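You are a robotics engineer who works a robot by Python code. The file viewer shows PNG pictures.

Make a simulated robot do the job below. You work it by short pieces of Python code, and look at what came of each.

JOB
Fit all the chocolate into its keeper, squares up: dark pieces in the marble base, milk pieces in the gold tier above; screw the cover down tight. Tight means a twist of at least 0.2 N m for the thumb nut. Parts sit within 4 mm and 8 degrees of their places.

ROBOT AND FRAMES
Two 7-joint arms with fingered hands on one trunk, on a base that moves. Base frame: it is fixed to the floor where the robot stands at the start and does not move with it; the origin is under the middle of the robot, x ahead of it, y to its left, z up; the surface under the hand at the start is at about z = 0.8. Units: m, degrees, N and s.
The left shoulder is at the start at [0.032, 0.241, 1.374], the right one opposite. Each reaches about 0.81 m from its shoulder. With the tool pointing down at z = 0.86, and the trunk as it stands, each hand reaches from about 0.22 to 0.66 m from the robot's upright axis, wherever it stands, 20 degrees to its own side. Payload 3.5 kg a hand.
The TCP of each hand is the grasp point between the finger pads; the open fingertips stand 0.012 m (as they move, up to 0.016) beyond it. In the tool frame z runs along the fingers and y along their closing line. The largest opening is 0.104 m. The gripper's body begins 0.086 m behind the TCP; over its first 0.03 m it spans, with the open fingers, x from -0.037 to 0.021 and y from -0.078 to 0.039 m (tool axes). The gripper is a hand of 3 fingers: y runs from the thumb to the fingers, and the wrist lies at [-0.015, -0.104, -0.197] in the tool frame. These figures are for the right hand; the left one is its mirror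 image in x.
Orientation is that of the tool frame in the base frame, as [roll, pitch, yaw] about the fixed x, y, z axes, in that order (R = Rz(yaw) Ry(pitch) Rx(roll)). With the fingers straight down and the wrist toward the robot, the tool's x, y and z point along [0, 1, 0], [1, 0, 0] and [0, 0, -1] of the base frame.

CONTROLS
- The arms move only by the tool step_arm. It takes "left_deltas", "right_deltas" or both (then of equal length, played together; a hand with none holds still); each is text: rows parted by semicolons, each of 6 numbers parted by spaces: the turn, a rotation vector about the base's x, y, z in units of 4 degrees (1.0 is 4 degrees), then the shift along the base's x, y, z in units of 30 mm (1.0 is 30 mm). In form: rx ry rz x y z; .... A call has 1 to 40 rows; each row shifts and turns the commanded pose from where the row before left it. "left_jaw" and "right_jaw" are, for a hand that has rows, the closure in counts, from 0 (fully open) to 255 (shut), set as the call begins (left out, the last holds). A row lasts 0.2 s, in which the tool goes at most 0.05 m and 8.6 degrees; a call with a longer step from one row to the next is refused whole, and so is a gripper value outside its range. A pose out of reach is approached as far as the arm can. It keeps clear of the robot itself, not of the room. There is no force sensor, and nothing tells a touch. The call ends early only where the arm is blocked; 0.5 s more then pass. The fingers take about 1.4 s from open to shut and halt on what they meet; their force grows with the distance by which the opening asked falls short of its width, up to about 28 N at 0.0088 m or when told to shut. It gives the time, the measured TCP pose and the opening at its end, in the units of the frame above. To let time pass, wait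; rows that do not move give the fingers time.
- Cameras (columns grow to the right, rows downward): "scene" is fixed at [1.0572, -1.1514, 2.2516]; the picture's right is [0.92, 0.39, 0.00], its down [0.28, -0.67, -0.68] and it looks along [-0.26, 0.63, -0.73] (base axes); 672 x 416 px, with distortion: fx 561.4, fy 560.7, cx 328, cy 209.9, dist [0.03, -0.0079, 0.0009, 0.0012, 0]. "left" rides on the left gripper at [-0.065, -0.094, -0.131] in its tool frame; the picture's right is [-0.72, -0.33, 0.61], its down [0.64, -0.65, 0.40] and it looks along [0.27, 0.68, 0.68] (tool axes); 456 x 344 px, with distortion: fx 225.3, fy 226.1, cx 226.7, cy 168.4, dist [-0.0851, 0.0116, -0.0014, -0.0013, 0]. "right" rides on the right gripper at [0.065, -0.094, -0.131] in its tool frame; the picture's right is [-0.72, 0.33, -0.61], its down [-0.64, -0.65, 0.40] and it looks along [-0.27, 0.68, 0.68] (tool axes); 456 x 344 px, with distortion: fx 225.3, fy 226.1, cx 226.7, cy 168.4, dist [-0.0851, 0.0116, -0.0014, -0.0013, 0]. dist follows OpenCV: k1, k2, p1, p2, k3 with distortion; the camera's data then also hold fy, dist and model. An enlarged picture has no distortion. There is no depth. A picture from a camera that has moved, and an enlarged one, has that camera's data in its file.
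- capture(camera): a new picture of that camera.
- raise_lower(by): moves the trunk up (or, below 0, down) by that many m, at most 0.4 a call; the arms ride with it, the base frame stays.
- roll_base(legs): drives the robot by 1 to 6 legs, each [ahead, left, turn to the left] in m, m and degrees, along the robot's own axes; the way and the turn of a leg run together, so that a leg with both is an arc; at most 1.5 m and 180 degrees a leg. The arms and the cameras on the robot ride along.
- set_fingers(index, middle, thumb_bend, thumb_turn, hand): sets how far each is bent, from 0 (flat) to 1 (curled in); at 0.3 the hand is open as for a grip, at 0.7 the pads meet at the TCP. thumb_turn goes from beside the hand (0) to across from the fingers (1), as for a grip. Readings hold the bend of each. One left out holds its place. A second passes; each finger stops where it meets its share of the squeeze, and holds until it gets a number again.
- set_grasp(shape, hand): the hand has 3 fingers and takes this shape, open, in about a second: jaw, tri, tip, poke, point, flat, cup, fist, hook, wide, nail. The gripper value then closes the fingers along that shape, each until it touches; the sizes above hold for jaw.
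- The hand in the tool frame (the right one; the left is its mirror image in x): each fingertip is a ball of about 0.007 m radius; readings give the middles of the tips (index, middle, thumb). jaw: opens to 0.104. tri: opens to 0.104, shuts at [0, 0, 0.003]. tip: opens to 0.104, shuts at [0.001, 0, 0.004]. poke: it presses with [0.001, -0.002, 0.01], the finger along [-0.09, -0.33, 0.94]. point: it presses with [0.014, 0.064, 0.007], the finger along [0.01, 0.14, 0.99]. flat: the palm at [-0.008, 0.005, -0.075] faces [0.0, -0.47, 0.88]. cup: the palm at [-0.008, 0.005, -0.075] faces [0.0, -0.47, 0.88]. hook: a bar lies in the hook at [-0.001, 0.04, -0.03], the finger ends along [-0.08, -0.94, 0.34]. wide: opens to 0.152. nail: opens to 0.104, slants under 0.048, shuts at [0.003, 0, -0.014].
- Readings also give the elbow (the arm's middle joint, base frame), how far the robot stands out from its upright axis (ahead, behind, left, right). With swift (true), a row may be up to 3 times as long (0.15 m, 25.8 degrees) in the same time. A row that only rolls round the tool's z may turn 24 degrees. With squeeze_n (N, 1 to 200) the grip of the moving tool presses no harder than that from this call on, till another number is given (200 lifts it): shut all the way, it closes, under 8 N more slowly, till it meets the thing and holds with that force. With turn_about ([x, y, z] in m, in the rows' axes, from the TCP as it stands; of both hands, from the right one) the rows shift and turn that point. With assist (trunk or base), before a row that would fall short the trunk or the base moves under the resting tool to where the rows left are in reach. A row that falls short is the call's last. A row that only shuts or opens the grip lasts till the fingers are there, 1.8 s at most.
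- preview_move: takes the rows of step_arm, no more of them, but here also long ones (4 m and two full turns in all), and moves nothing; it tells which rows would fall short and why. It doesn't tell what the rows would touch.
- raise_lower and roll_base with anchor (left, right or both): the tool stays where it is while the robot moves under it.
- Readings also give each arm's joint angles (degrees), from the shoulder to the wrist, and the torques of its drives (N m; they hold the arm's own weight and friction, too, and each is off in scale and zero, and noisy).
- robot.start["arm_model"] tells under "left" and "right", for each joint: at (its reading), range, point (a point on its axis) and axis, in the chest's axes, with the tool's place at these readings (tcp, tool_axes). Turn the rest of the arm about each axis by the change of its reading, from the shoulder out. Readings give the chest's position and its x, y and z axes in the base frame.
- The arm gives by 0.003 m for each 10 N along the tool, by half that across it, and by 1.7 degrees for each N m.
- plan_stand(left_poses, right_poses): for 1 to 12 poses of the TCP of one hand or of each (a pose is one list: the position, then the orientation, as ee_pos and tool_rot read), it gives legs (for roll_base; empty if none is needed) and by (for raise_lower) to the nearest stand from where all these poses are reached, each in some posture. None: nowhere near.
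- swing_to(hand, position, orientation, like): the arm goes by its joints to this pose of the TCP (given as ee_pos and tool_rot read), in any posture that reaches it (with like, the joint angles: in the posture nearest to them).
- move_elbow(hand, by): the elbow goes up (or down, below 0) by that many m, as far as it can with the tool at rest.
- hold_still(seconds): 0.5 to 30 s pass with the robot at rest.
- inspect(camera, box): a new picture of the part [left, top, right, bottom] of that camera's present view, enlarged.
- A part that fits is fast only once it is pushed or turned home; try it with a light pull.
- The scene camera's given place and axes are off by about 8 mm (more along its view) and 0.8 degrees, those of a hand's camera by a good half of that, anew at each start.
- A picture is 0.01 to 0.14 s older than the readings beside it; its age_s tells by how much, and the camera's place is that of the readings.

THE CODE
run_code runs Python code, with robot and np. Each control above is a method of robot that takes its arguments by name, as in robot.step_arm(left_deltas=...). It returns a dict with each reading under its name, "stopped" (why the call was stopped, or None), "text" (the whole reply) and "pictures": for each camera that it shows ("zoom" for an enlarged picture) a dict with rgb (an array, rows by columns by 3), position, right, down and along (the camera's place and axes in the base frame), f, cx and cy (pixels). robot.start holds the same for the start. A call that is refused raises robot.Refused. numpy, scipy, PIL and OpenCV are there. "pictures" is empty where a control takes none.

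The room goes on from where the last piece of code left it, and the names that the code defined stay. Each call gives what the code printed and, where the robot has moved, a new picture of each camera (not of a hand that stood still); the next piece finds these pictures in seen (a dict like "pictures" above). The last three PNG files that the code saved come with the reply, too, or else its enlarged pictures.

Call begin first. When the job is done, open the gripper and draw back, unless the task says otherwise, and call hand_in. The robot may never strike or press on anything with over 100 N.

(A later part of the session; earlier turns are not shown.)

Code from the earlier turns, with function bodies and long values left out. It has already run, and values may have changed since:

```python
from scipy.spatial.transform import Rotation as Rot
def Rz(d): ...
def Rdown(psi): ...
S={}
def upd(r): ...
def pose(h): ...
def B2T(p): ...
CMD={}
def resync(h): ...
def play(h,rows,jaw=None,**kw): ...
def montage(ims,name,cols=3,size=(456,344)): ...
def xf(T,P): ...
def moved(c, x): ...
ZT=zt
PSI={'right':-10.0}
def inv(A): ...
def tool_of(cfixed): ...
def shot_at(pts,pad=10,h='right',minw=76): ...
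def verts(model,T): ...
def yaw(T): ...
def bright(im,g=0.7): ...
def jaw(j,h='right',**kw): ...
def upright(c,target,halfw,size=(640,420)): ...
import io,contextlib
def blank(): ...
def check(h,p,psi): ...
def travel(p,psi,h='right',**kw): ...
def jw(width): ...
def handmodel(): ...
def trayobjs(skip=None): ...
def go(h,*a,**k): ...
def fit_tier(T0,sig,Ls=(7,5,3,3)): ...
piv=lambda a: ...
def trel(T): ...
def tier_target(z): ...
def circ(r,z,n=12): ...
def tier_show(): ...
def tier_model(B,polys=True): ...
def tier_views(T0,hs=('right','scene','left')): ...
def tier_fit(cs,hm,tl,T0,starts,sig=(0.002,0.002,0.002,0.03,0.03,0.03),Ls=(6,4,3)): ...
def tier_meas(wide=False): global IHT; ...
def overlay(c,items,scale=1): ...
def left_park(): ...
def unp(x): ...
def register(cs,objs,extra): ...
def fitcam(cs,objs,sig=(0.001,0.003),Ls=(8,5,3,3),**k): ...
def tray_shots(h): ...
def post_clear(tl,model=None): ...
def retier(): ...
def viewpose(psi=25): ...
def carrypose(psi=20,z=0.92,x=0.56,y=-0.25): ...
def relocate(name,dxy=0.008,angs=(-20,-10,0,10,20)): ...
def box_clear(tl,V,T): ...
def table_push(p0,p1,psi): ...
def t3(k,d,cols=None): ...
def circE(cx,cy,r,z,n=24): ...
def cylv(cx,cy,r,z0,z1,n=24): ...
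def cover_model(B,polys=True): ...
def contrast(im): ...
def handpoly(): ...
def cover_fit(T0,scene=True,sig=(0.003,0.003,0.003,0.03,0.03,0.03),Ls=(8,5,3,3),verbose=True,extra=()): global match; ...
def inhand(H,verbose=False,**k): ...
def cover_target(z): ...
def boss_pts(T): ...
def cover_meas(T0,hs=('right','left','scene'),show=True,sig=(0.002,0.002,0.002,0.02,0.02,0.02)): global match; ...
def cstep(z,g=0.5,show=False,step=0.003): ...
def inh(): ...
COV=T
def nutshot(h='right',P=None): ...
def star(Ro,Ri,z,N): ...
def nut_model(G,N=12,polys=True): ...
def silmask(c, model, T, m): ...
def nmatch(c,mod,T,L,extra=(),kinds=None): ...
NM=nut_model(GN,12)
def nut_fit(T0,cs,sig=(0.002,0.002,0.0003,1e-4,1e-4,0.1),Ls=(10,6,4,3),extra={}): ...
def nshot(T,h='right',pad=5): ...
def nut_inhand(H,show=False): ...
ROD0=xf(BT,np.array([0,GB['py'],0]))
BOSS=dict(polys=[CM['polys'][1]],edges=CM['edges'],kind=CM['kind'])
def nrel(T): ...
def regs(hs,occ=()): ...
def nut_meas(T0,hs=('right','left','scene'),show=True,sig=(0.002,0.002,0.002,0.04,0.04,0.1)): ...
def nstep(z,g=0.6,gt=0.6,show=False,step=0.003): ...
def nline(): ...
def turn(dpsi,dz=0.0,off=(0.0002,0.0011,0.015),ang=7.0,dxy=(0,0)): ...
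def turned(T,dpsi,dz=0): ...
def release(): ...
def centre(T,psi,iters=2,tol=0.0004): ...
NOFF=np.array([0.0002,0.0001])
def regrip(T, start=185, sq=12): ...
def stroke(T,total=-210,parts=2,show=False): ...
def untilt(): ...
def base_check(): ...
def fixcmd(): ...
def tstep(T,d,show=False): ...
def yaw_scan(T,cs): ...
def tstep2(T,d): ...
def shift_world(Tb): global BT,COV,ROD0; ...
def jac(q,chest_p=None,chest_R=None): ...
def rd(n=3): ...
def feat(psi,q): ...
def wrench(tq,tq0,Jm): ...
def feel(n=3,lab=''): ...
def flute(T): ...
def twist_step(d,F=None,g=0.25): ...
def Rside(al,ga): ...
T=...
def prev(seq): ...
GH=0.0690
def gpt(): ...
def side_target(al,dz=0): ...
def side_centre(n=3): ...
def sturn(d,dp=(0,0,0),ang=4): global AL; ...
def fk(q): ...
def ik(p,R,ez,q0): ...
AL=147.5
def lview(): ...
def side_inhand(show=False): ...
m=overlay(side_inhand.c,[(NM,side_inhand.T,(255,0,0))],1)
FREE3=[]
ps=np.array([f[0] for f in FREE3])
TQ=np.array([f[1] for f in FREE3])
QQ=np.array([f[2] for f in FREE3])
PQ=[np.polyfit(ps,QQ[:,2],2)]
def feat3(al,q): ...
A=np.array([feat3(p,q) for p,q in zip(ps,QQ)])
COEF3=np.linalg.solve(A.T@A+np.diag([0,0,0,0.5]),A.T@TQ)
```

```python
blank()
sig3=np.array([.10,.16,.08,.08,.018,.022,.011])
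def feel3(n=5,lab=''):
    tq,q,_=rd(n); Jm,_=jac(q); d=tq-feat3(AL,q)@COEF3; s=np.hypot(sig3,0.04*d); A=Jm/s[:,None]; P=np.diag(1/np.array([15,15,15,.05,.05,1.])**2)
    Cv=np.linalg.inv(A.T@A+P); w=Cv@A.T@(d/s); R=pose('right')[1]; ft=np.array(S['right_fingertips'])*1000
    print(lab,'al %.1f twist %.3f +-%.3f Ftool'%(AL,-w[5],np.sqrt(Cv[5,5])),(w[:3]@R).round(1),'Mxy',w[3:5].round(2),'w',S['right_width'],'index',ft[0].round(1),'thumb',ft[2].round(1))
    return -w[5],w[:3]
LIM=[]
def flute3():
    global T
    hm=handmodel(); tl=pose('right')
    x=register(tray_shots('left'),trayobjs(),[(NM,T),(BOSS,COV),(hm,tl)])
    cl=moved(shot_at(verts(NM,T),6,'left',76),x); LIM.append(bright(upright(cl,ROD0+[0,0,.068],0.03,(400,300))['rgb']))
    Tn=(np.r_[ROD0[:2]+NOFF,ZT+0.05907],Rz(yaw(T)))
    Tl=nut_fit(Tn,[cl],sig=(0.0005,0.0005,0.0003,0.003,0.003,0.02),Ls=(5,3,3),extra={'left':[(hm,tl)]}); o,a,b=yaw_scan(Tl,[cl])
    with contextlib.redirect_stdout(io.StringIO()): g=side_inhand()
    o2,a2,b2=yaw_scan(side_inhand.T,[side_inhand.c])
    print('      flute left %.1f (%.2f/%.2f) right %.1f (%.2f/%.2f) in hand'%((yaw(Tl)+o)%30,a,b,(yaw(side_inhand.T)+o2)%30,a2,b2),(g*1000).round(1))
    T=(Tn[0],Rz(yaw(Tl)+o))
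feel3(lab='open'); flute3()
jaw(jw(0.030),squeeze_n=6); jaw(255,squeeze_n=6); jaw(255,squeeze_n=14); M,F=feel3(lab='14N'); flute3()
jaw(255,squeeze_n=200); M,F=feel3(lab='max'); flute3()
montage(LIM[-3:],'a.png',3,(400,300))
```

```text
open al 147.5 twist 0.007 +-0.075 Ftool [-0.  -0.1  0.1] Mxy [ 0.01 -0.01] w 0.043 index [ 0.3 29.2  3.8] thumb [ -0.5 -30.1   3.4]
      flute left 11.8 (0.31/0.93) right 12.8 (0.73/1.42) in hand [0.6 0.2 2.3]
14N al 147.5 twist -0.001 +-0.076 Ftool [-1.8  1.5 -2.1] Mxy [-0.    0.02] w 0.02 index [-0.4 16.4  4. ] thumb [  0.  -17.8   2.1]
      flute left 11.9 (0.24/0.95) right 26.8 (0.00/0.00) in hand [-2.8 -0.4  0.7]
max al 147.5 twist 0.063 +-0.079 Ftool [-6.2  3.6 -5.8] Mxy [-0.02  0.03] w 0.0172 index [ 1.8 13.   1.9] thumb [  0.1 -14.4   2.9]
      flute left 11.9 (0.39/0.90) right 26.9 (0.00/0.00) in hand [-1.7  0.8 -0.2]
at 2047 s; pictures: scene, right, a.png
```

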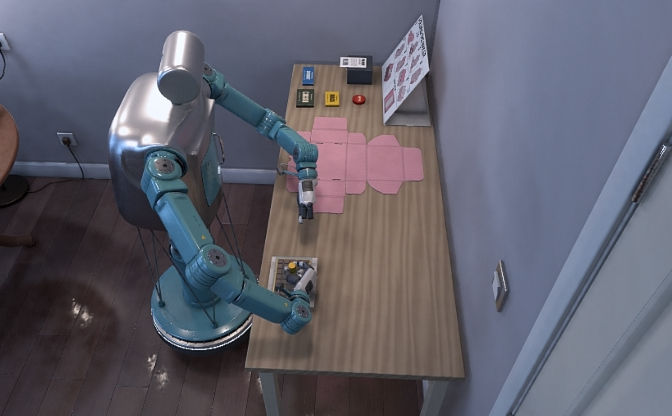

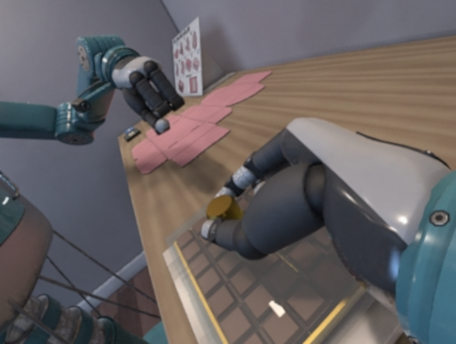

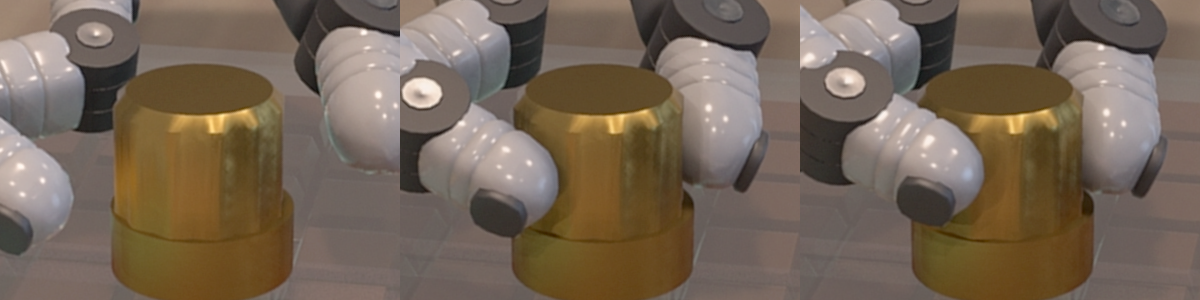

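```python
blank()
def relax(F,g=0.25): return np.clip(-np.array(F)*g*0.001,-0.0015,0.0015)
for i in range(2):
    sturn(0,relax(F)); M,F=feel3(3,'relax')
for i in range(5):
    sturn(-3,relax(F,0.2)); M,F=feel3(4); flute3()
    if np.hypot(*F[:2])>9.5 or S['right_width']<0.013: break
montage(LIM[-4:],'a.png',4,(400,300)); base_check();
```

```text
relax al 147.5 twist 0.001 +-0.079 Ftool [-4.7  2.5 -6. ] Mxy [-0.08  0.07] w 0.0171 index [ 1. 14.  3.] thumb [  0.1 -14.4   2.9]
relax al 147.5 twist 0.002 +-0.079 Ftool [-1.8  0.3 -5.3] Mxy [-0.05  0.04] w 0.0171 index [ 1. 14.  3.] thumb [  0.1 -14.4   2.9]
 al 144.5 twist 0.047 +-0.077 Ftool [-1.4  1.1 -3. ] Mxy [-0.06  0.06] w 0.0165 index [ 0.1 13.4  3.6] thumb [  0.6 -13.4   2. ]
      flute left 13.4 (0.27/1.15) right 26.9 (0.00/0.00) in hand [-3.1  0.8 -2.5]
 al 141.5 twist 0.111 +-0.079 Ftool [-0.5 -1.1 -4.5] Mxy [-0.04  0.05] w 0.0166 index [ 1.8 13.7  2.6] thumb [  1.4 -12.4   1.7]
      flute left 13.4 (0.25/1.16) right 28.5 (0.00/0.00) in hand [-3.1  1.3 -3.2]
 al 138.5 twist 0.181 +-0.077 Ftool [-1.1 -0.8 -3.2] Mxy [-0.04 -0.  ] w 0.0166 index [-0.5 13.3  2.6] thumb [  1.4 -12.4   1.7]
      flute left 11.8 (0.18/1.19) right 28.4 (0.00/0.00) in hand [-4.2  2.8 -4.9]
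 al 135.5 twist 0.147 +-0.080 Ftool [-1.1  0.4 -3.6] Mxy [-0.03 -0.03] w 0.016 index [ 1.  11.5  3.2] thumb [  2.5 -11.3   1.1]
      flute left 13.3 (0.27/1.20) right 26.8 (0.00/0.00) in hand [-3.9  2.3 -5.8]
 al 132.5 twist 0.020 +-0.082 Ftool [-1.  -0.1 -5.5] Mxy [-0.02 -0.01] w 0.0165 index [ 1.  11.5  3.2] thumb [  2.6 -11.8   0.2]
      flute left 11.8 (0.45/1.20) right 28.3 (0.00/0.00) in hand [-3.8  2.8 -6.9]
   marble moved [-0.03 -0.16 -0.  ] yaw -0.01 q 1.00 n 59
at 2060 s; pictures: scene, right, a.png
```

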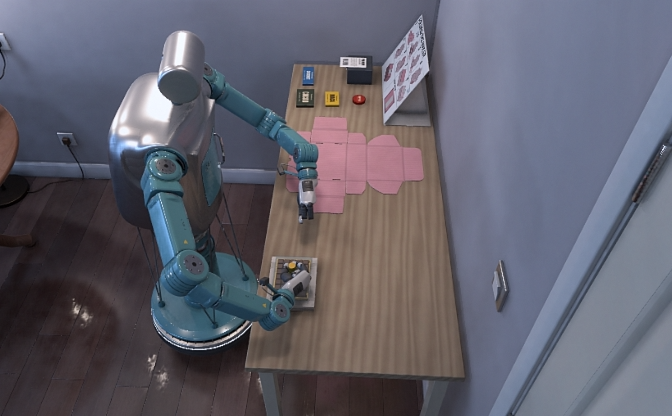

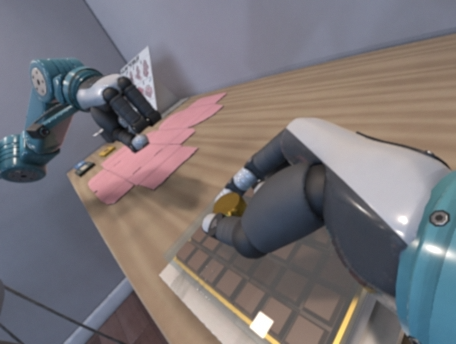

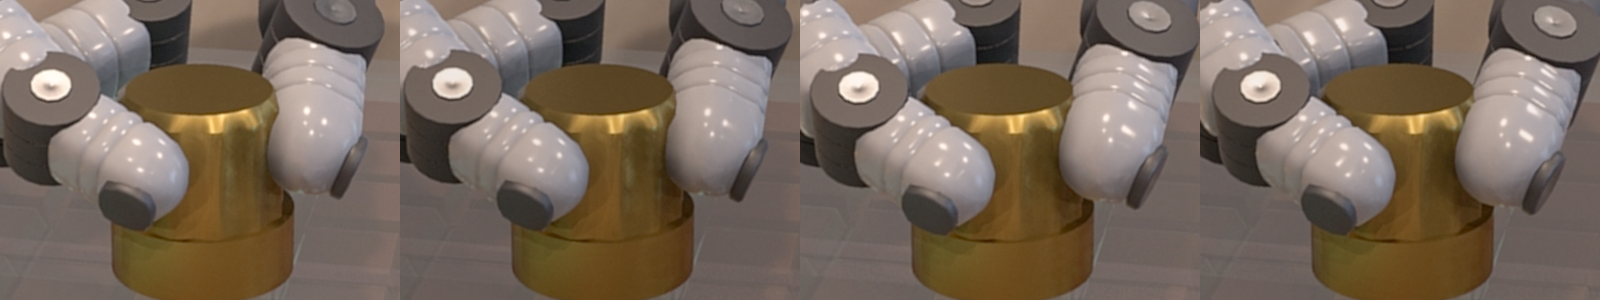

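```python
blank()
def sopen(): jaw(jw(0.030),squeeze_n=8); jaw(jw(0.044),squeeze_n=8)
def sreset(al):
    global AL
    resync_p=pose('right')[0]; CMD['right']=(0.5*(resync_p+CMD['right'][0]) if np.linalg.norm(resync_p-CMD['right'][0])<0.002 else resync_p,CMD['right'][1])
    go('right',*side_target(AL),step=0.004,quiet=True)
    sturn(al-AL); side_centre(4)
def sclose(sq=200):
    jaw(jw(0.030),squeeze_n=6); jaw(255,squeeze_n=6); jaw(255,squeeze_n=14); feel3(3,lab='14N'); jaw(255,squeeze_n=sq); return feel3(4,lab='max')
sopen(); OFFS=np.array([0.0013,0.0,0.0052]); sreset(147.5); feel3(3,'open'); flute3()
M,F=sclose(); flute3()
montage(LIM[-2:],'a.png',2,(400,300))
```

```text
nut in hand [ 0.7 -0.1  6.9] r:76/0.57 | by readings [1.  0.9 6.4] [0.1 0.6 4.9]
   nut in hand [ 2.7 -0.5  5.5] r:119/0.81 | by readings [ 2.  -0.8  3.2] [ 1.  -1.1  6. ]
   nut in hand [-2.  -0.5  3.4] r:43/0.60 | by readings [ 0.1 -0.2  3.6] [-1.7 -0.7  4.3]
   nut in hand [3.8 0.7 5.4] r:113/0.77 | by readings [3.  1.5 4.7] [3.  0.7 4.1]
   nut in hand [2.3 0.8 5.9] r:113/0.80 | by readings [0.4 1.7 4.5] [1.1 1.7 4.3]
open al 147.5 twist 0.008 +-0.076 Ftool [-0.1 -0.1  0.1] Mxy [-0.01 -0.  ] w 0.0436 index [ 0.  28.8  3.4] thumb [ -0.4 -30.1   2.7]
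      flute left 12.4 (0.23/0.94) right 11.8 (0.64/1.54) in hand [2.2 0.8 5.9]
14N al 147.5 twist 0.049 +-0.076 Ftool [ 1.1 -0.6  1.5] Mxy [ 0.01 -0.03] w 0.0214 index [ 0.  16.6  4.2] thumb [  0.1 -18.4   1.3]
max al 147.5 twist -0.127 +-0.077 Ftool [1.2 0.9 2.8] Mxy [0.02 0.01] w 0.018 index [ 0.6 15.9  4. ] thumb [ -0.2 -15.8   2. ]
      flute left 14.0 (0.45/0.99) right 12.3 (0.44/1.67) in hand [2.4 0.7 6.9]
at 2074 s; pictures: scene, right, a.png
```

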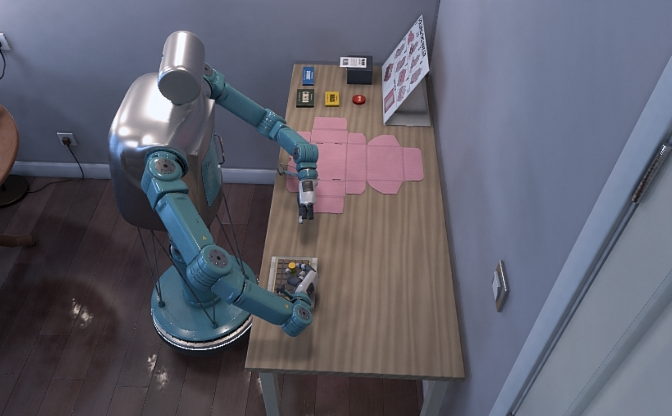

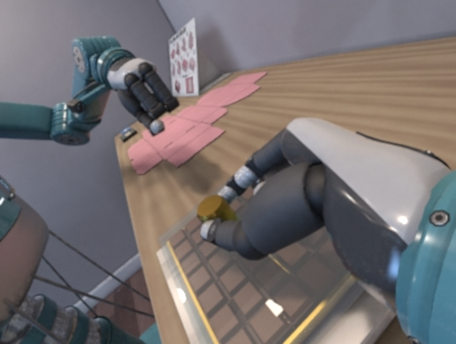

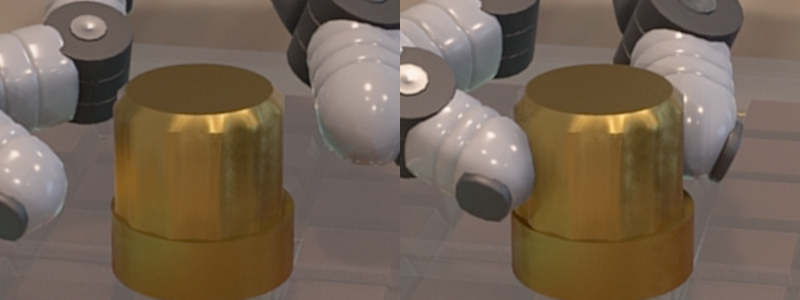

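```python
blank()
R=CMD['right'][1]; fw=np.r_[R[:2,2],0]; fw/=np.linalg.norm(fw)
for i in range(8):
    sturn(-3,fw*0.0005*(i<2)); M,F=feel3(3); flute3()
    if np.hypot(*F[:2])>8.5 or S['right_width']<0.0135: break
montage(LIM[-8:],'a.png',4,(400,300)); base_check();
```

```text
al 144.5 twist 0.053 +-0.078 Ftool [1.8 0.2 4.5] Mxy [ 0.01 -0.03] w 0.018 index [ 0.6 15.9  4. ] thumb [  0.5 -16.2   1.4]
      flute left 11.0 (0.28/0.97) right 12.4 (0.27/1.66) in hand [2.4 0.9 6.9]
 al 141.5 twist 0.011 +-0.079 Ftool [2.4 1.6 6.1] Mxy [ 0.   -0.01] w 0.018 index [ 1.2 17.2  4.1] thumb [ -0.5 -14.9   2.7]
      flute left 12.7 (0.39/1.14) right 12.6 (0.07/1.76) in hand [2.3 1.5 7.8]
 al 138.5 twist 0.150 +-0.080 Ftool [2.5 0.9 6.5] Mxy [ 0.02 -0.05] w 0.018 index [ 1.2 17.2  4.1] thumb [ -0.5 -14.9   2.7]
      flute left 12.6 (0.29/1.14) right 12.6 (0.28/1.65) in hand [2.7 1.1 7.6]
 al 135.5 twist 0.110 +-0.082 Ftool [3.1 2.5 8.3] Mxy [ 0.03 -0.03] w 0.0183 index [ 1.2 17.2  4.1] thumb [  0.  -15.1   1.8]
      flute left 12.4 (0.34/1.19) right 12.6 (0.11/1.51) in hand [3.  1.6 8.4]
   marble moved [-0.04 -0.16 -0.  ] yaw -0.01 q 0.92 n 50
at 2080 s; pictures: scene, right, a.png
```

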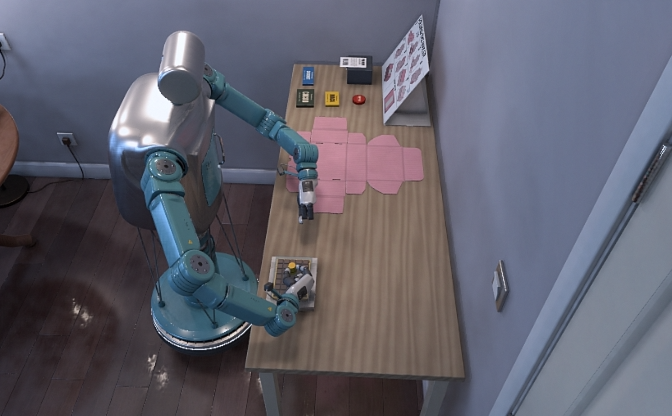

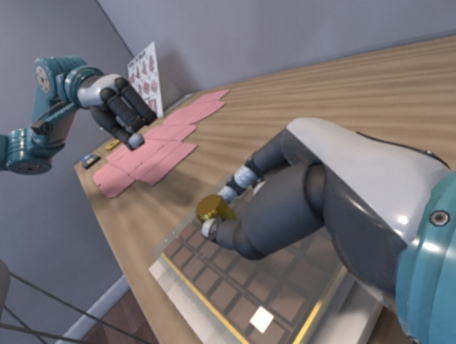

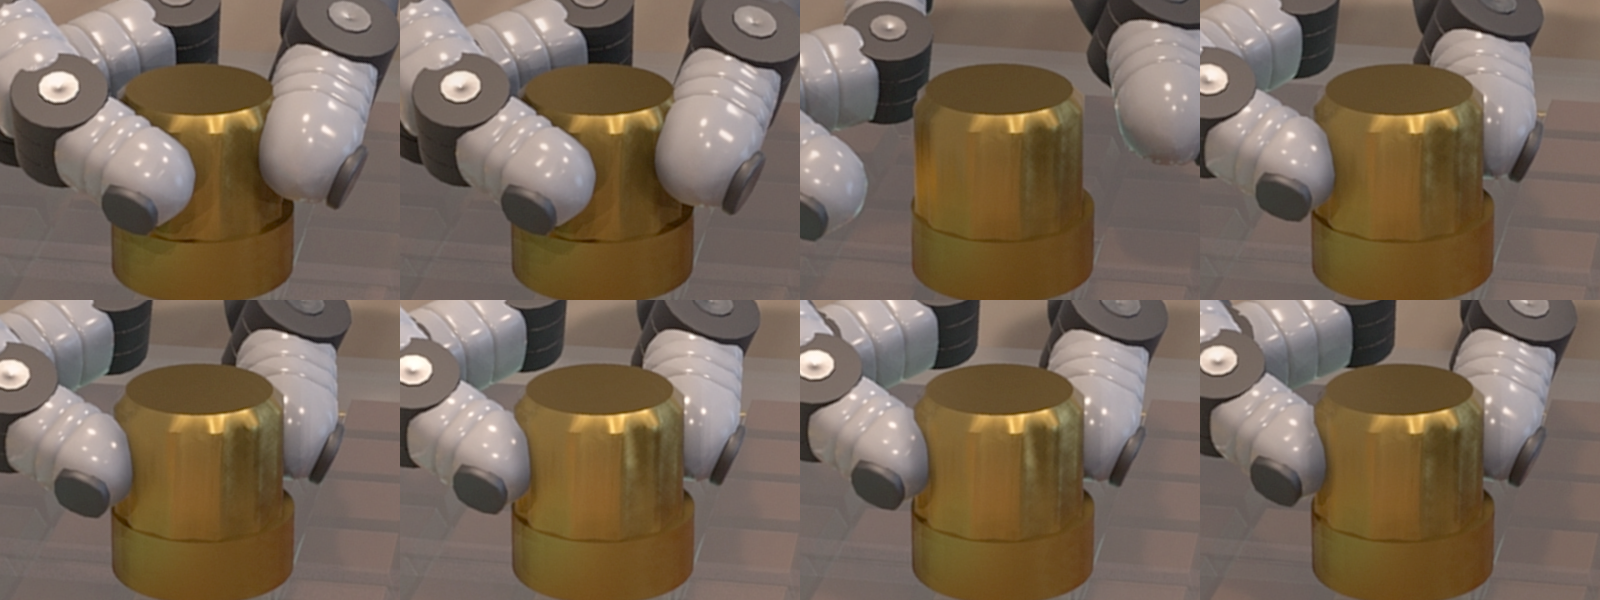

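```python
blank()
for i in range(6):
    R=CMD['right'][1]; fw=np.r_[R[:2,2],0]; fw/=np.linalg.norm(fw); Fz=F@fw
    sturn(-1.5 if Fz>4 else -3,-fw*np.clip(Fz*0.00022,0,0.0014)+np.r_[0,0,-F[2]*0.0002]); M,F=feel3(3); flute3()
    if np.hypot(*F[:2])>10 or S['right_width']<0.0135: break
montage(LIM[-4:],'a.png',4,(400,300)); base_check();
```

```text
al 134.0 twist 0.172 +-0.081 Ftool [2.2 2.4 6.4] Mxy [ 0.02 -0.01] w 0.0183 index [ 1.2 17.2  4.1] thumb [  0.  -15.1   1.8]
      flute left 13.8 (0.32/0.98) right 12.4 (0.15/1.56) in hand [3.5 1.4 8.8]
 al 132.5 twist 0.147 +-0.081 Ftool [2.2 2.2 5.5] Mxy [ 0.   -0.02] w 0.0183 index [ 1.2 17.2  4.1] thumb [  0.  -15.1   1.8]
      flute left 12.4 (0.32/0.97) right 16.8 (0.38/1.27) in hand [3.6 1.3 9.5]
 al 131.0 twist 0.258 +-0.079 Ftool [1.6 1.1 3.3] Mxy [-0.02 -0.03] w 0.0182 index [ 1.2 17.2  4.1] thumb [  0.  -15.1   1.8]
      flute left 13.9 (0.50/1.29) right 16.9 (0.55/1.15) in hand [4.  1.  9.8]
 al 128.0 twist 0.237 +-0.079 Ftool [1.2 1.2 2.9] Mxy [ 0.   -0.03] w 0.0179 index [ 1.2 17.2  4.1] thumb [  1.1 -14.9   1.5]
      flute left 11.0 (0.37/1.16) right 4.9 (0.56/1.40) in hand [ 4.6  0.5 10.1]
 al 125.0 twist 0.125 +-0.084 Ftool [3.  0.6 8.2] Mxy [-0.02 -0.03] w 0.0159 index [ 0.5 11.2  3.1] thumb [  0.6 -12.6   2. ]
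      flute left 12.8 (0.26/0.94) right 26.2 (0.00/1.38) in hand [ 6.  0. 15.]
 al 123.5 twist 0.186 +-0.083 Ftool [2.5 0.4 7.5] Mxy [ 0.   -0.06] w 0.0156 index [ 0.5 11.2  3.1] thumb [  0.6 -12.6   2. ]
      flute left 12.9 (0.24/0.86) right 28.1 (0.00/2.00) in hand [ 6.1 -0.3 14.8]
   marble moved [-0.2   0.13 -0.  ] yaw -0.01 q 1.00 n 68
at 2090 s; pictures: scene, right, a.png
```

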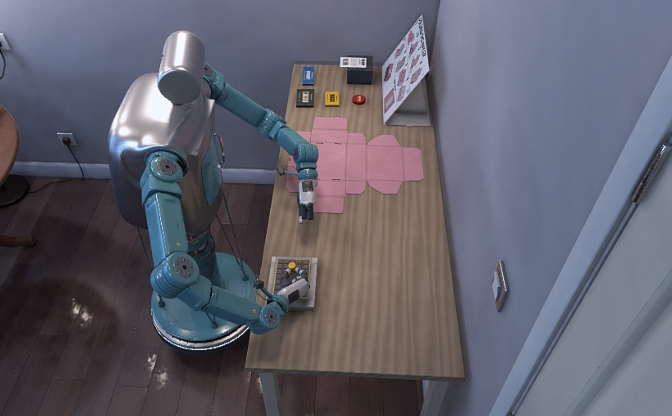

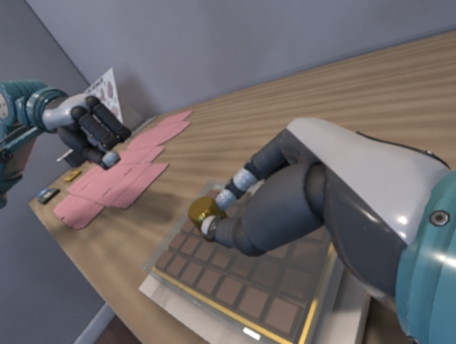

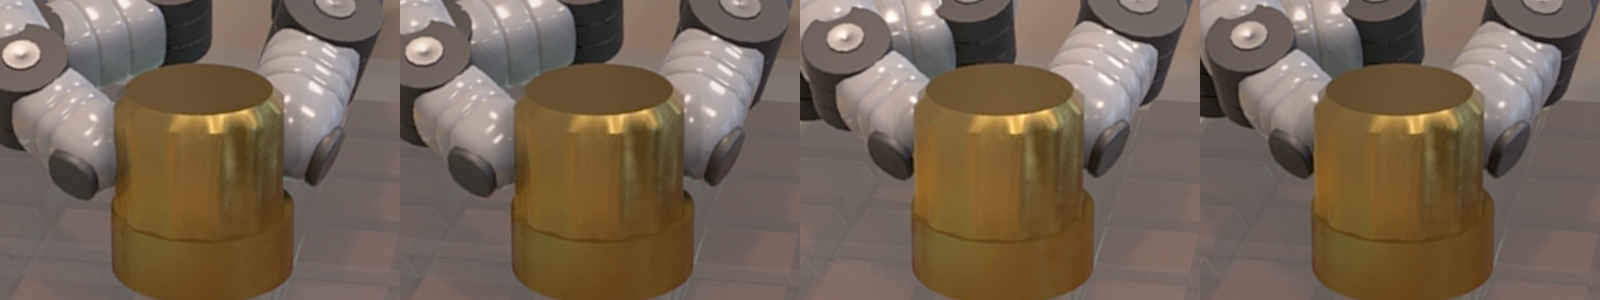

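```python
blank()
sopen(); OFFS=np.array([0.0015,0.0,0.0034]); sreset(147.5); feel3(3,'open'); flute3()
M,F=sclose(); flute3()
def side_run(F,n=8):
    for i in range(n):
        R=CMD['right'][1]; fw=np.r_[R[:2,2],0]; fw/=np.linalg.norm(fw); Fz=F@fw; Fy=F@R[:,1]
        sturn(-3,-fw*np.clip((Fz+1)*0.00018,0,0.001)-R[:,1]*np.clip(Fy*0.0002,-.0006,.0006)+np.r_[0,0,np.clip(-F[2]*0.0001,-.0004,.0004)]); M,F=feel3(3); flute3()
        if np.hypot(*F[:2])>10 or S['right_width']<0.0135: break
    return F
if np.hypot(*F[:2])<9: F=side_run(F,7)
montage(LIM[-8:],'a.png',4,(400,300)); base_check();
```

```text
nut in hand [ 3.2 -0.7  4.2] r:112/0.80 | by readings [0.3 0.2 3.2] [ 1.  -1.4  3.8]
   nut in hand [ 2.7 -0.1  3.3] r:102/0.78 | by readings [1.2 0.8 2.5] [ 0.3 -0.9  2.1]
   nut in hand [1.5 0.3 3.9] r:92/0.79 | by readings [-1.1  1.   3.2] [-0.1 -0.3  3.6]
   nut in hand [1.5 0.3 4. ] r:91/0.79 | by readings [-1.   1.1  3.3] [ 0.  -0.3  3.8]
   nut in hand [1.5 0.3 4.1] r:90/0.80 | by readings [-1.   1.   3.4] [ 0.  -0.3  3.8]
open al 147.5 twist -0.017 +-0.075 Ftool [-0.1 -0.2 -0.2] Mxy [-0.01  0.01] w 0.0405 index [-0.2 28.6  3.5] thumb [  0.2 -30.3   3. ]
      flute left 11.6 (0.27/0.87) right 12.6 (0.61/1.59) in hand [1.6 0.3 3.9]
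14N al 147.5 twist 0.140 +-0.076 Ftool [-0.6  0.1 -1.7] Mxy [ 0.   -0.05] w 0.0205 index [-0.3 16.1  3.5] thumb [  0.1 -17.7   3.6]
max al 147.5 twist 0.093 +-0.078 Ftool [-1.6 -0.1 -4.3] Mxy [0.   0.01] w 0.0177 index [ 0.  14.9  3.4] thumb [  0.7 -16.7   2.8]
      flute left 10.2 (0.21/0.98) right 26.6 (0.00/0.00) in hand [-1.  -1.2  1.3]
 al 144.5 twist 0.133 +-0.078 Ftool [-2.2 -0.9 -4.8] Mxy [-0. -0.] w 0.0175 index [ 0.  14.9  3.4] thumb [  1.3 -16.5   3. ]
      flute left 11.9 (0.21/1.14) right 25.3 (0.00/0.00) in hand [1.  0.3 0.3]
 al 141.5 twist 0.103 +-0.081 Ftool [-3.5  1.6 -5.7] Mxy [-0.04  0.01] w 0.0173 index [ 0.  14.9  3.4] thumb [ -0.1 -15.9   2.2]
      flute left 11.9 (0.13/0.80) right 26.9 (0.00/0.00) in hand [-1.3 -0.5  0.5]
 al 138.5 twist 0.166 +-0.084 Ftool [-2.1  0.  -6.8] Mxy [ 0.   -0.01] w 0.0172 index [ 0.  14.9  3.4] thumb [ -0.6 -15.7   1.8]
      flute left 13.5 (0.18/0.84) right 27.0 (0.00/0.00) in hand [ 0.4  0.5 -0. ]
 al 135.5 twist 0.191 +-0.090 Ftool [-1.4  0.6 -7.5] Mxy [-0.   -0.01] w 0.0171 index [ 0.  14.9  3.4] thumb [ -0.2 -15.2   2.1]
      flute left 11.9 (0.21/1.03) right 28.5 (0.00/0.00) in hand [-2.   1.8 -2.8]
 al 132.5 twist 0.185 +-0.094 Ftool [-2.1  0.8 -8.9] Mxy [ 0.01 -0.  ] w 0.0171 index [ 0.2 15.7  4.2] thumb [  0.3 -15.    2.3]
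      flute left 12.0 (0.36/1.04) right 26.9 (0.00/0.00) in hand [ 0.2  0.7 -1.7]
 al 129.5 twist 0.197 +-0.096 Ftool [-1.9  0.7 -9.3] Mxy [-0. -0.] w 0.017 index [ 0.2 15.7  4.2] thumb [  0.3 -15.    2.3]
      flute left 11.9 (0.23/0.91) right 26.8 (0.00/0.00) in hand [-0.6  2.  -0.4]
 al 126.5 twist 0.183 +-0.089 Ftool [-3.3  0.1 -9.5] Mxy [-0.01  0.03] w 0.0169 index [ 0.2 15.7  4.2] thumb [  0.2 -14.7   2. ]
      flute left 10.5 (0.15/0.95) right 26.9 (0.00/0.00) in hand [-2.4  0.6 -1.2]
   marble moved [-0.16  0.11 -0.  ] yaw -0.02 q 1.00 n 62
at 2117 s; pictures: scene, right, a.png
```

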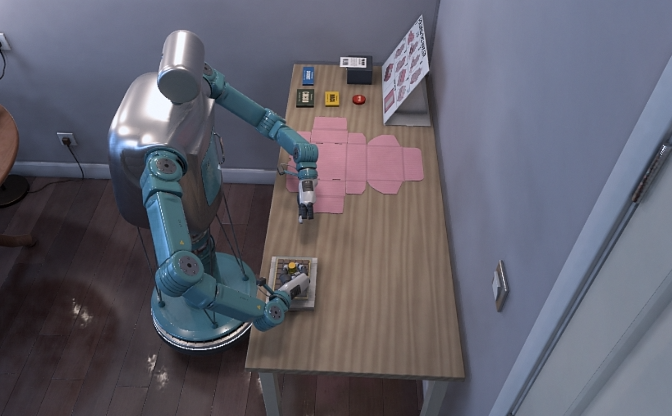

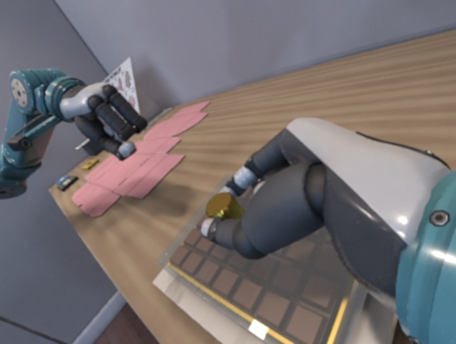

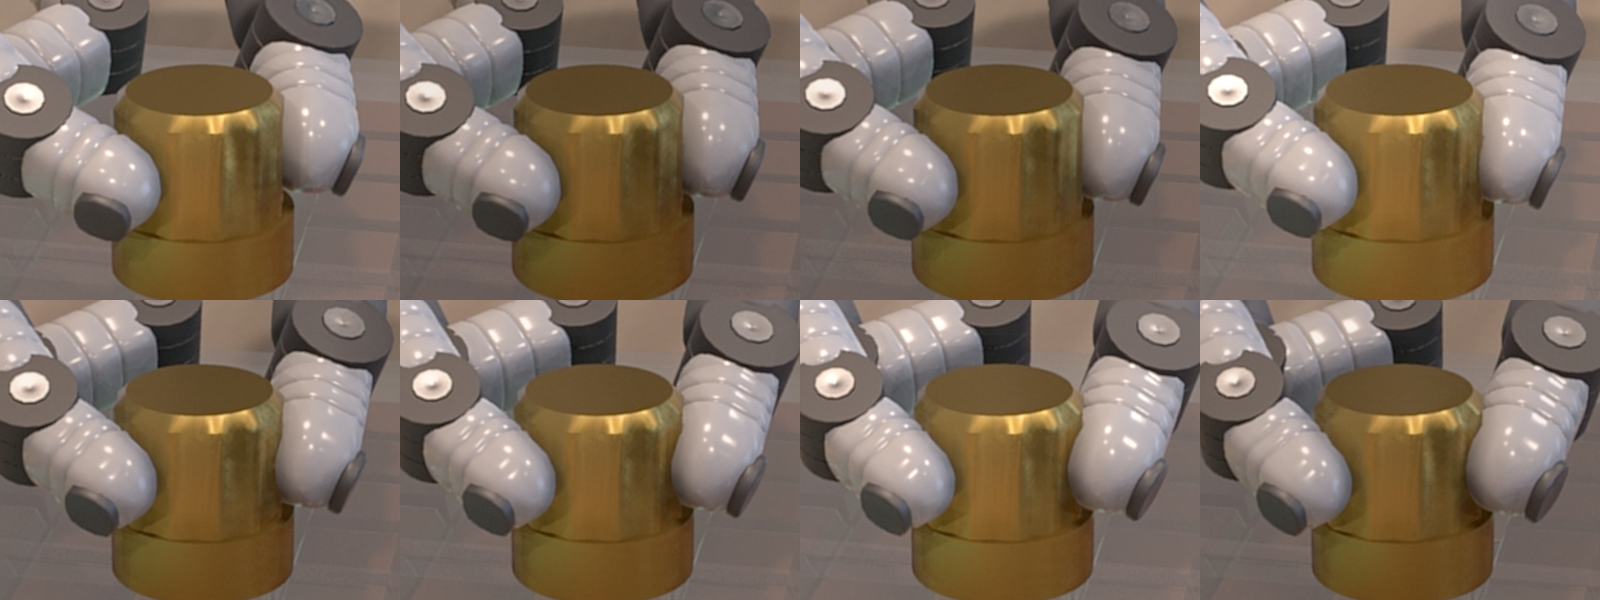

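```python
blank()
sopen(); resync('right')
go('right',CMD['right'][0]+[0,0,0.05],step=0.01,quiet=True)
seq=[(ROD0+[0,0,0.125],Rside(140,55)),(ROD0+[0,0,0.125],Rdown(57.5))]; print(prev(seq))
for p,R in seq: go('right',p,R,ang=6,quiet=True); print(S['right_joint angles'],B2T(S['right_elbow']).round(3))
PSI['right']=57.5; untilt()
jaw(jw(0.026),squeeze_n=200); upd(robot.hold_still(seconds=1)); print(S['right_bend'],S['right_fingertips'])
for tt in (0.95,0.9,0.85,0.8):
    upd(robot.set_fingers(thumb_turn=tt,hand='right')); print(tt,S['right_bend'],S['right_fingertips'],S['right_shape'],S['right_width'])
```

```text
right hand would fall short: row 4 (row 4: joint 3, 7 at its end (1 is at the shoulder); short by 0.001 m and 12.0 degrees; another posture of the arm reaches the last pose; with assist the robot looks for a place from which the rows are in reach)
[91.9, 82.1, -100.9, 103.1, -46.1, 45.2, 156.7] [ 0.141 -0.636  1.159]
[139.1, 81.6, -145.8, 118.4, -76.4, 36.2, 173.0] [ 0.137 -0.635  1.192]
   tilt [-7.3  -8.72 -0.  ]
Traceback (most recent call last):
  File "code177", line 6, in <module>
    PSI['right']=57.5; untilt()
                       ~~~~~~^^
  File "code144", line 8, in untilt
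    if np.linalg.norm(rv)>0.6: play('right',[np.r_[rv/4,0,0,0]])
                               ~~~~^^^^^^^^^^^^^^^^^^^^^^^^^^^^^
  File "code12", line 22, in play
    r=upd(robot.step_arm(**a,**kw))
          ~~~~~~~~~~~~~~^^^^^^^^^^
Refused: row 1 steps farther than a row can; nothing moved
at 2125 s; pictures: scene, right
```

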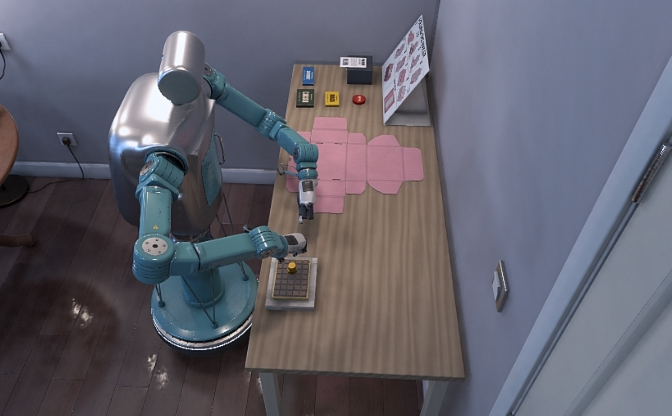

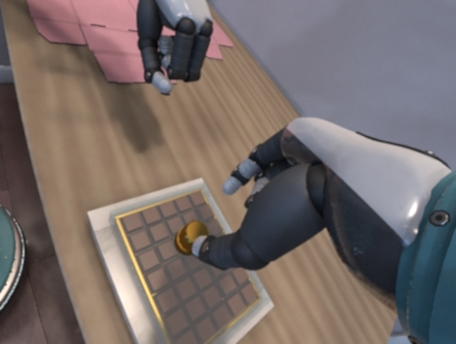

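```python
blank()
resync('right'); print(pose('right')[0]-[0,0,ZT])
p=CMD['right'][0]+[0,0,0.09]; print(prev([(p,CMD['right'][1])]))
go('right',p,step=0.02,quiet=True); resync('right'); print(pose('right')[0]-[0,0,ZT],S['right_joint angles'])
p=ROD0+[0,0,0.21]; R=Rdown(57.5)
if pose('right')[0][2]-ZT>0.17:
    r=upd(robot.swing_to(hand='right',position=[float(x) for x in p],orientation=[float(x) for x in Rot.from_matrix(R).as_euler('xyz',degrees=True)],like=[97,82,-110,122,72,-35,9]))
    print(r['stopped'],S['right_joint angles'],B2T(S['right_elbow']).round(3),(pose('right')[0]-p).round(4)); CMD['right']=(p,R); PSI['right']=57.5
    print(check('right',ROD0+[0,0,0.075],57.5).split('\n')[0])
```

```text
[ 0.5399     -0.2336      0.12680398]
right hand would fall short: row 1 (row 1: joint 3, 7 at its end (1 is at the shoulder); short by 0.046 m and 1.0 degrees; another posture of the arm reaches the last pose; with assist the robot looks for a place from which the rows are in reach)
right err mm [  0.    0.  -54.7] deg [0.41 0.08 0.64] q [142.4, 83.2, -142.5, 118.4, -73.3, 42.6, 172.3] w 0.0456
[ 0.5399     -0.2336      0.16210398] [142.4, 83.2, -142.5, 118.4, -73.3, 42.6, 172.3]
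at 2126 s; pictures: scene, right
```

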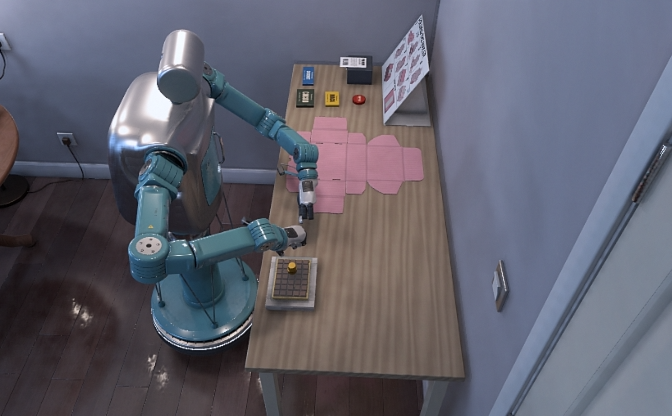

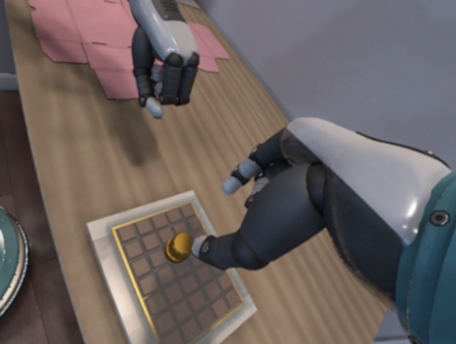

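```python
blank()
r=upd(robot.swing_to(hand='right',position=[float(x) for x in p],orientation=[float(x) for x in Rot.from_matrix(R).as_euler('xyz',degrees=True)],like=[97,82,-110,122,72,-35,9]))
print(r['stopped'],S['right_joint angles'],B2T(S['right_elbow']).round(3),(pose('right')[0]-p).round(4)); CMD['right']=(p,R); PSI['right']=57.5
print(check('right',ROD0+[0,0,0.075],57.5).split('\n')[0])
travel(ROD0+[0,0,0.115],57.5,step=0.02); print(S['right_joint angles'])
jaw(jw(0.026),squeeze_n=200); upd(robot.hold_still(seconds=1)); print(S['right_bend'],S['right_fingertips'])
for tt in (0.95,0.9,0.85,0.8):
    upd(robot.set_fingers(thumb_turn=tt,hand='right')); print(tt,S['right_bend'],S['right_fingertips'],S['right_shape'],S['right_width'])
```

```text
None [122.7, 85.1, -107.2, 126.4, 92.6, -57.2, 4.8] [ 0.129 -0.64   1.182] [ 0.0008  0.0009 -0.0012]
every row is in reach
[109.1, 84.0, -114.0, 125.3, 78.6, -41.3, 6.8]
[0.59, 0.93, 0.6, 1.0] [[-0.0009, 0.0204, 0.0043], [-0.0085, -0.0037, -0.0464], [0.0003, -0.0215, 0.0028]]
0.95 [0.59, 0.93, 0.59, 0.97] [[-0.0009, 0.0204, 0.0043], [-0.0085, -0.0037, -0.0464], [0.0071, -0.0218, 0.0026]] fingers 0.0281
0.9 [0.59, 0.93, 0.59, 0.94] [[-0.0009, 0.0204, 0.0043], [-0.0085, -0.0037, -0.0464], [0.0129, -0.0234, 0.0037]] fingers 0.0299
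0.85 [0.59, 0.93, 0.6, 0.89] [[-0.0009, 0.0204, 0.0043], [-0.0085, -0.0037, -0.0464], [0.0201, -0.0245, 0.0028]] fingers 0.0333
0.8 [0.59, 0.93, 0.6, 0.84] [[-0.0009, 0.0204, 0.0043], [-0.0085, -0.0037, -0.0464], [0.0266, -0.0242, 0.0019]] fingers 0.0369
at 2138 s; pictures: scene, right
```

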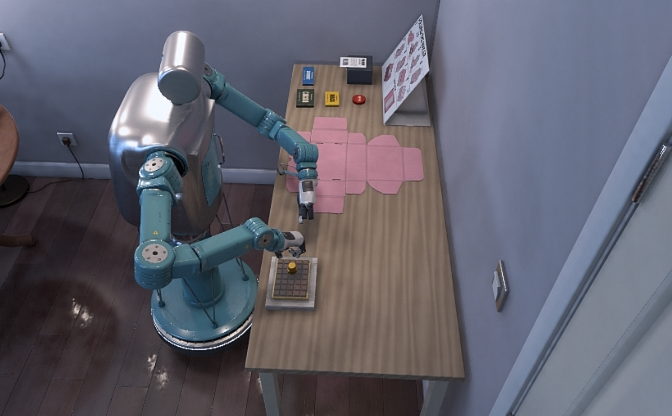

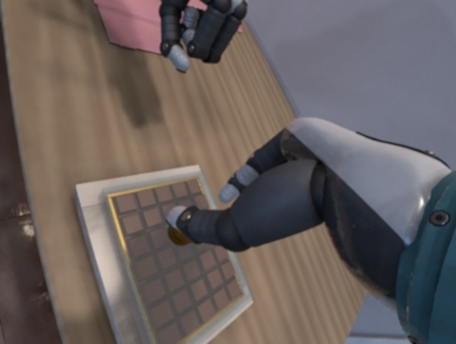

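```python
blank()
upd(robot.set_grasp(shape='tip',hand='right')); jaw(jw(0.044),squeeze_n=10); print(S['right_fingertips'])
OFF=np.array([0.0,0.0,0.0140])
T=(np.r_[ROD0[:2]+NOFF,ZT+0.05907],Rz(12.3))
travel(np.r_[ROD0[:2]+NOFF,T[0][2]+0.012]-Rdown(57.5)@OFF,57.5,step=0.008); untilt()
travel(np.r_[ROD0[:2]+NOFF,T[0][2]]-Rdown(57.5)@OFF,57.5,step=0.004)
T=centre(T,57.5); fixcmd()
FREE=[]
for rep in range(2):
    turn(4,off=OFF); turn(-4,off=OFF)
    for k in range(8):
        tq,q,sdv=rd(5); FREE.append((PSI['right'],tq,q))
        if rep: print(round(PSI['right'],1),tq.round(2),q.round(0))
        if k<7: turn(-7,off=OFF)
    turn(49,off=OFF)
ps=np.array([f[0] for f in FREE]); TQ=np.array([f[1] for f in FREE]); QQ=np.array([f[2] for f in FREE]); PQ1=np.polyfit(ps,QQ[:,0],2)
def feat(psi,q): x=(psi-33)/25; return np.array([1,x,x*x,x**3,(q[0]-np.polyval(PQ1,psi))/3])
A=np.array([feat(p,q) for p,q in zip(ps,QQ)]); COEF=np.linalg.solve(A.T@A+np.diag([0,0,0,0.2,0.3]),A.T@TQ); print('baseline rms',(TQ-A@COEF).std(0).round(3))
sig_t=np.array([.12,.2,.09,.08,.02,.025,.012])
T=centre(T,57.5,iters=3); fixcmd(); feel(4,'open'); T=flute(T)
```

```text
[[0.0006, 0.0291, 0.0046], [-0.0085, -0.0037, -0.0464], [0.0, -0.0332, 0.0028]]
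   tilt [-0.08  0.05  0.  ]
nut [ 0.21 -0.02 59.07  0.23 -0.08 12.74] r:112/0.87 l:123/0.81 s:122/0.89 | in hand [ 0.9 -0.5 13.1] [-0.3  0.1] | reg {'r': np.float64(0.91), 'l': np.float64(0.84), 's': np.float64(0.95)}
nut [ 0.2  -0.01 59.07  0.32 -0.1  12.71] r:106/0.85 l:123/0.83 s:122/0.95 | in hand [-0.6 -0.3 13.6] [-0.4  0.1] | reg {'r': np.float64(0.91), 'l': np.float64(0.83), 's': np.float64(0.94)}
nut [ 0.23 -0.02 59.03  0.36 -0.09 12.62] r:107/0.85 l:123/0.85 s:122/0.91 | in hand [-0.5 -0.4 13.9] [-0.4  0.2] | reg {'r': np.float64(0.9), 'l': np.float64(0.86), 's': np.float64(0.94)}
   centring error [ 0.2  -0.54  0.13]
57.5 [ 4.83 -1.35  6.99  0.49 -0.05  0.63 -0.03] [ 104.   81. -118.  122.   72.  -34.    9.]
50.5 [ 4.68 -1.01  6.95  0.49 -0.11  0.59 -0.03] [ 103.   82. -117.  125.   61.  -36.   25.]
43.5 [ 4.78 -0.74  6.79  0.68 -0.16  0.54 -0.03] [ 101.   81. -116.  128.   52.  -39.   39.]
36.5 [ 4.65 -0.71  6.68  0.71 -0.27  0.44 -0.03] [ 100.   81. -115.  130.   45.  -44.   51.]
29.5 [ 4.78 -0.49  6.58  0.68 -0.35  0.35 -0.03] [  98.   80. -114.  131.   40.  -49.   62.]
22.5 [ 4.96 -0.36  6.51  0.69 -0.38  0.25 -0.03] [  97.   78. -112.  133.   36.  -55.   72.]
15.5 [ 4.86 -1.29  6.39  0.47 -0.47  0.17 -0.02] [ 103.   76. -118.  135.   34.  -62.   82.]
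8.5 [ 5.02 -0.88  6.3   0.67 -0.48  0.08 -0.04] [ 101.   73. -117.  136.   33.  -68.   90.]
baseline rms [0.069 0.091 0.038 0.07  0.01  0.01  0.007]
nut [ 0.22 -0.01 59.05  0.31 -0.03 12.64] r:115/0.85 l:123/0.80 s:122/0.96 | in hand [ 0.1 -0.8 15.3] [-0.4  0.1] | reg {'r': np.float64(0.9), 'l': np.float64(0.84), 's': np.float64(0.95)}
nut [ 0.21 -0.06 59.07  0.32 -0.05 12.77] r:109/0.83 l:123/0.85 s:122/0.94 | in hand [-0.4 -0.1 14.5] [-0.4  0. ] | reg {'r': np.float64(0.9), 'l': np.float64(0.86), 's': np.float64(0.94)}
nut [ 0.23 -0.09 59.03  0.4  -0.05 12.76] r:112/0.84 l:123/0.84 s:119/0.91 | in hand [ 0.9 -0.2 13.5] [-0.3  0. ] | reg {'r': np.float64(0.91), 'l': np.float64(0.85), 's': np.float64(0.94)}
nut [ 0.2  -0.03 59.06  0.29 -0.09 12.73] r:107/0.84 l:123/0.82 s:122/0.93 | in hand [-0.5  0.1 14.2] [-0.3 -0. ] | reg {'r': np.float64(0.9), 'l': np.float64(0.83), 's': np.float64(0.94)}
   centring error [ 0.53 -0.14 -0.15]
open psi 57.5 twist 0.011 +-0.031 Ftool [ 0.1 -0.3 -0.6] Mxy [-0.01 -0.01] j7 -0.02 w 0.0446 tipx [ 0.6 -8.5 -0.2] tipz [  4.6 -46.4   2.9]
      flute 12.7 (0.37/1.20) in-hand 15.2 [-0.5  0.2 14.4]
at 2193 s; pictures: scene, right
```

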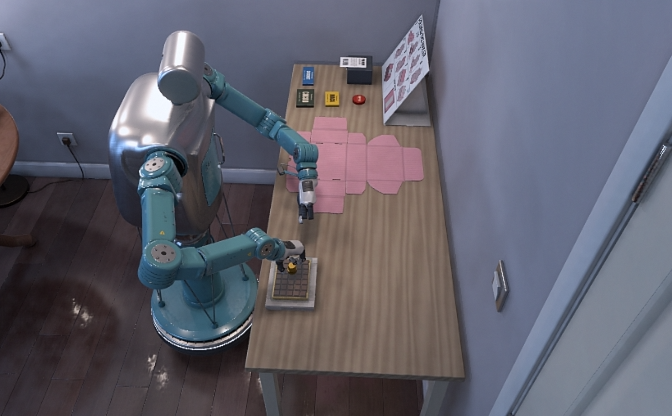

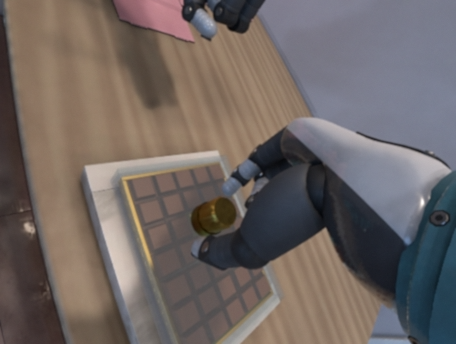

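```python
blank()
def feel(n=3,lab=''):
    tq,q,_=rd(n); Jm,_=jac(q); w,sd=wrench(tq,feat(PSI['right'],q)@COEF,Jm); p,R=pose('right'); Ft=w[:3]@R; ft=np.array(S['right_fingertips'])*1000
    r=np.r_[ROD0[:2]+NOFF-p[:2],0]; Mz=w[5]-np.cross(r,w[:3])[2]
    print(lab,'psi %.1f twist %.3f +-%.3f Ftool'%(PSI['right'],-Mz,sd[5]),Ft.round(1),'Mxy',w[3:5].round(2),'w',S['right_width'],'index',ft[0].round(1),'thumb',ft[2].round(1),S['right_bend'])
    return -Mz,w[:3],Ft
def vshift(dt,dpsi=0):
    # shift in tool axes, turn about the nut
    p0,R0_=CMD['right']; c=p0+R0_@NIH; p=c+Rz(dpsi)@(p0-c)+R0_@np.array(dt)
    r=play('right',[np.r_[0,0,dpsi/4,(p-p0)/0.03]]); CMD['right']=(p,Rz(dpsi)@R0_); PSI['right']+=dpsi; NIH[:]=NIH-np.array(dt)
    if r['stopped']: raise RuntimeError(r['text'])
NIH=OFF.copy()
jaw(jw(0.030),squeeze_n=6); jaw(255,squeeze_n=6); jaw(255,squeeze_n=14); feel(2,'14N'); jaw(255,squeeze_n=200); M,F,Ft=feel(3,'max')
TT=1.0
if np.hypot(*Ft[:2])<6:
  for i in range(3):
    TT-=0.015; upd(robot.set_fingers(thumb_turn=TT,hand='right')); M,F,Ft=feel(2,'tt %.3f'%TT)
    vshift([-np.clip(Ft[0]*0.0007,-.002,.0025),-np.clip(Ft[1]*0.0003,-.001,.001),0]); M,F,Ft=feel(2,'   nulled')
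    if np.hypot(*Ft[:2])>7: break
T=flute(T)
```

```text
14N psi 57.5 twist 0.020 +-0.031 Ftool [-0.2 -0.2 -0.4] Mxy [-0.04 -0.  ] w 0.0223 index [-0.3 17.5  4. ] thumb [  0.3 -19.4   3.4] [0.61, 1.0, 0.61, 1.0]
max psi 57.5 twist 0.032 +-0.031 Ftool [-1.5  0.  -0.2] Mxy [-0.    0.03] w 0.0205 index [-0.3 17.5  4. ] thumb [ -0.1 -18.4   3.1] [0.62, 1.0, 0.62, 1.0]
tt 0.985 psi 57.5 twist 0.093 +-0.031 Ftool [-0.2 -0.7 -0.4] Mxy [-0.03 -0.04] w 0.0186 index [ 1.3 17.   4.8] thumb [  5.2 -17.3   2.2] [0.62, 1.0, 0.63, 0.99]
   nulled psi 57.5 twist 0.056 +-0.031 Ftool [-0.8 -0.7 -0.6] Mxy [-0.    0.01] w 0.0186 index [ 1.3 17.   4.8] thumb [  5.2 -17.3   2.2] [0.62, 1.0, 0.63, 0.99]
tt 0.970 psi 57.5 twist 0.075 +-0.031 Ftool [ 0.3 -1.3 -0.1] Mxy [-0.06 -0.02] w 0.0186 index [ 1.3 16.3  4.4] thumb [  7.1 -17.    2.8] [0.63, 1.0, 0.63, 0.98]
   nulled psi 57.5 twist 0.054 +-0.031 Ftool [-0.3 -2.4 -1. ] Mxy [0.01 0.01] w 0.0186 index [ 1.3 16.3  4.4] thumb [  7.1 -17.    2.8] [0.63, 1.0, 0.63, 0.98]
tt 0.955 psi 57.5 twist 0.062 +-0.031 Ftool [-0.4 -3.1 -1.5] Mxy [-0.05 -0.01] w 0.0181 index [ 1.3 16.3  4.4] thumb [  9.6 -15.4   2.2] [0.63, 1.0, 0.63, 0.96]
   nulled psi 57.5 twist 0.102 +-0.031 Ftool [-0.4 -1.5 -0.1] Mxy [-0.04  0.02] w 0.0178 index [ 1.3 16.3  4.4] thumb [ 10.  -15.9   3. ] [0.63, 1.0, 0.63, 0.96]
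      flute 12.9 (0.22/0.82) in-hand 15.4 [-0.5 -1.  14. ]
at 2205 s; pictures: scene, right
```

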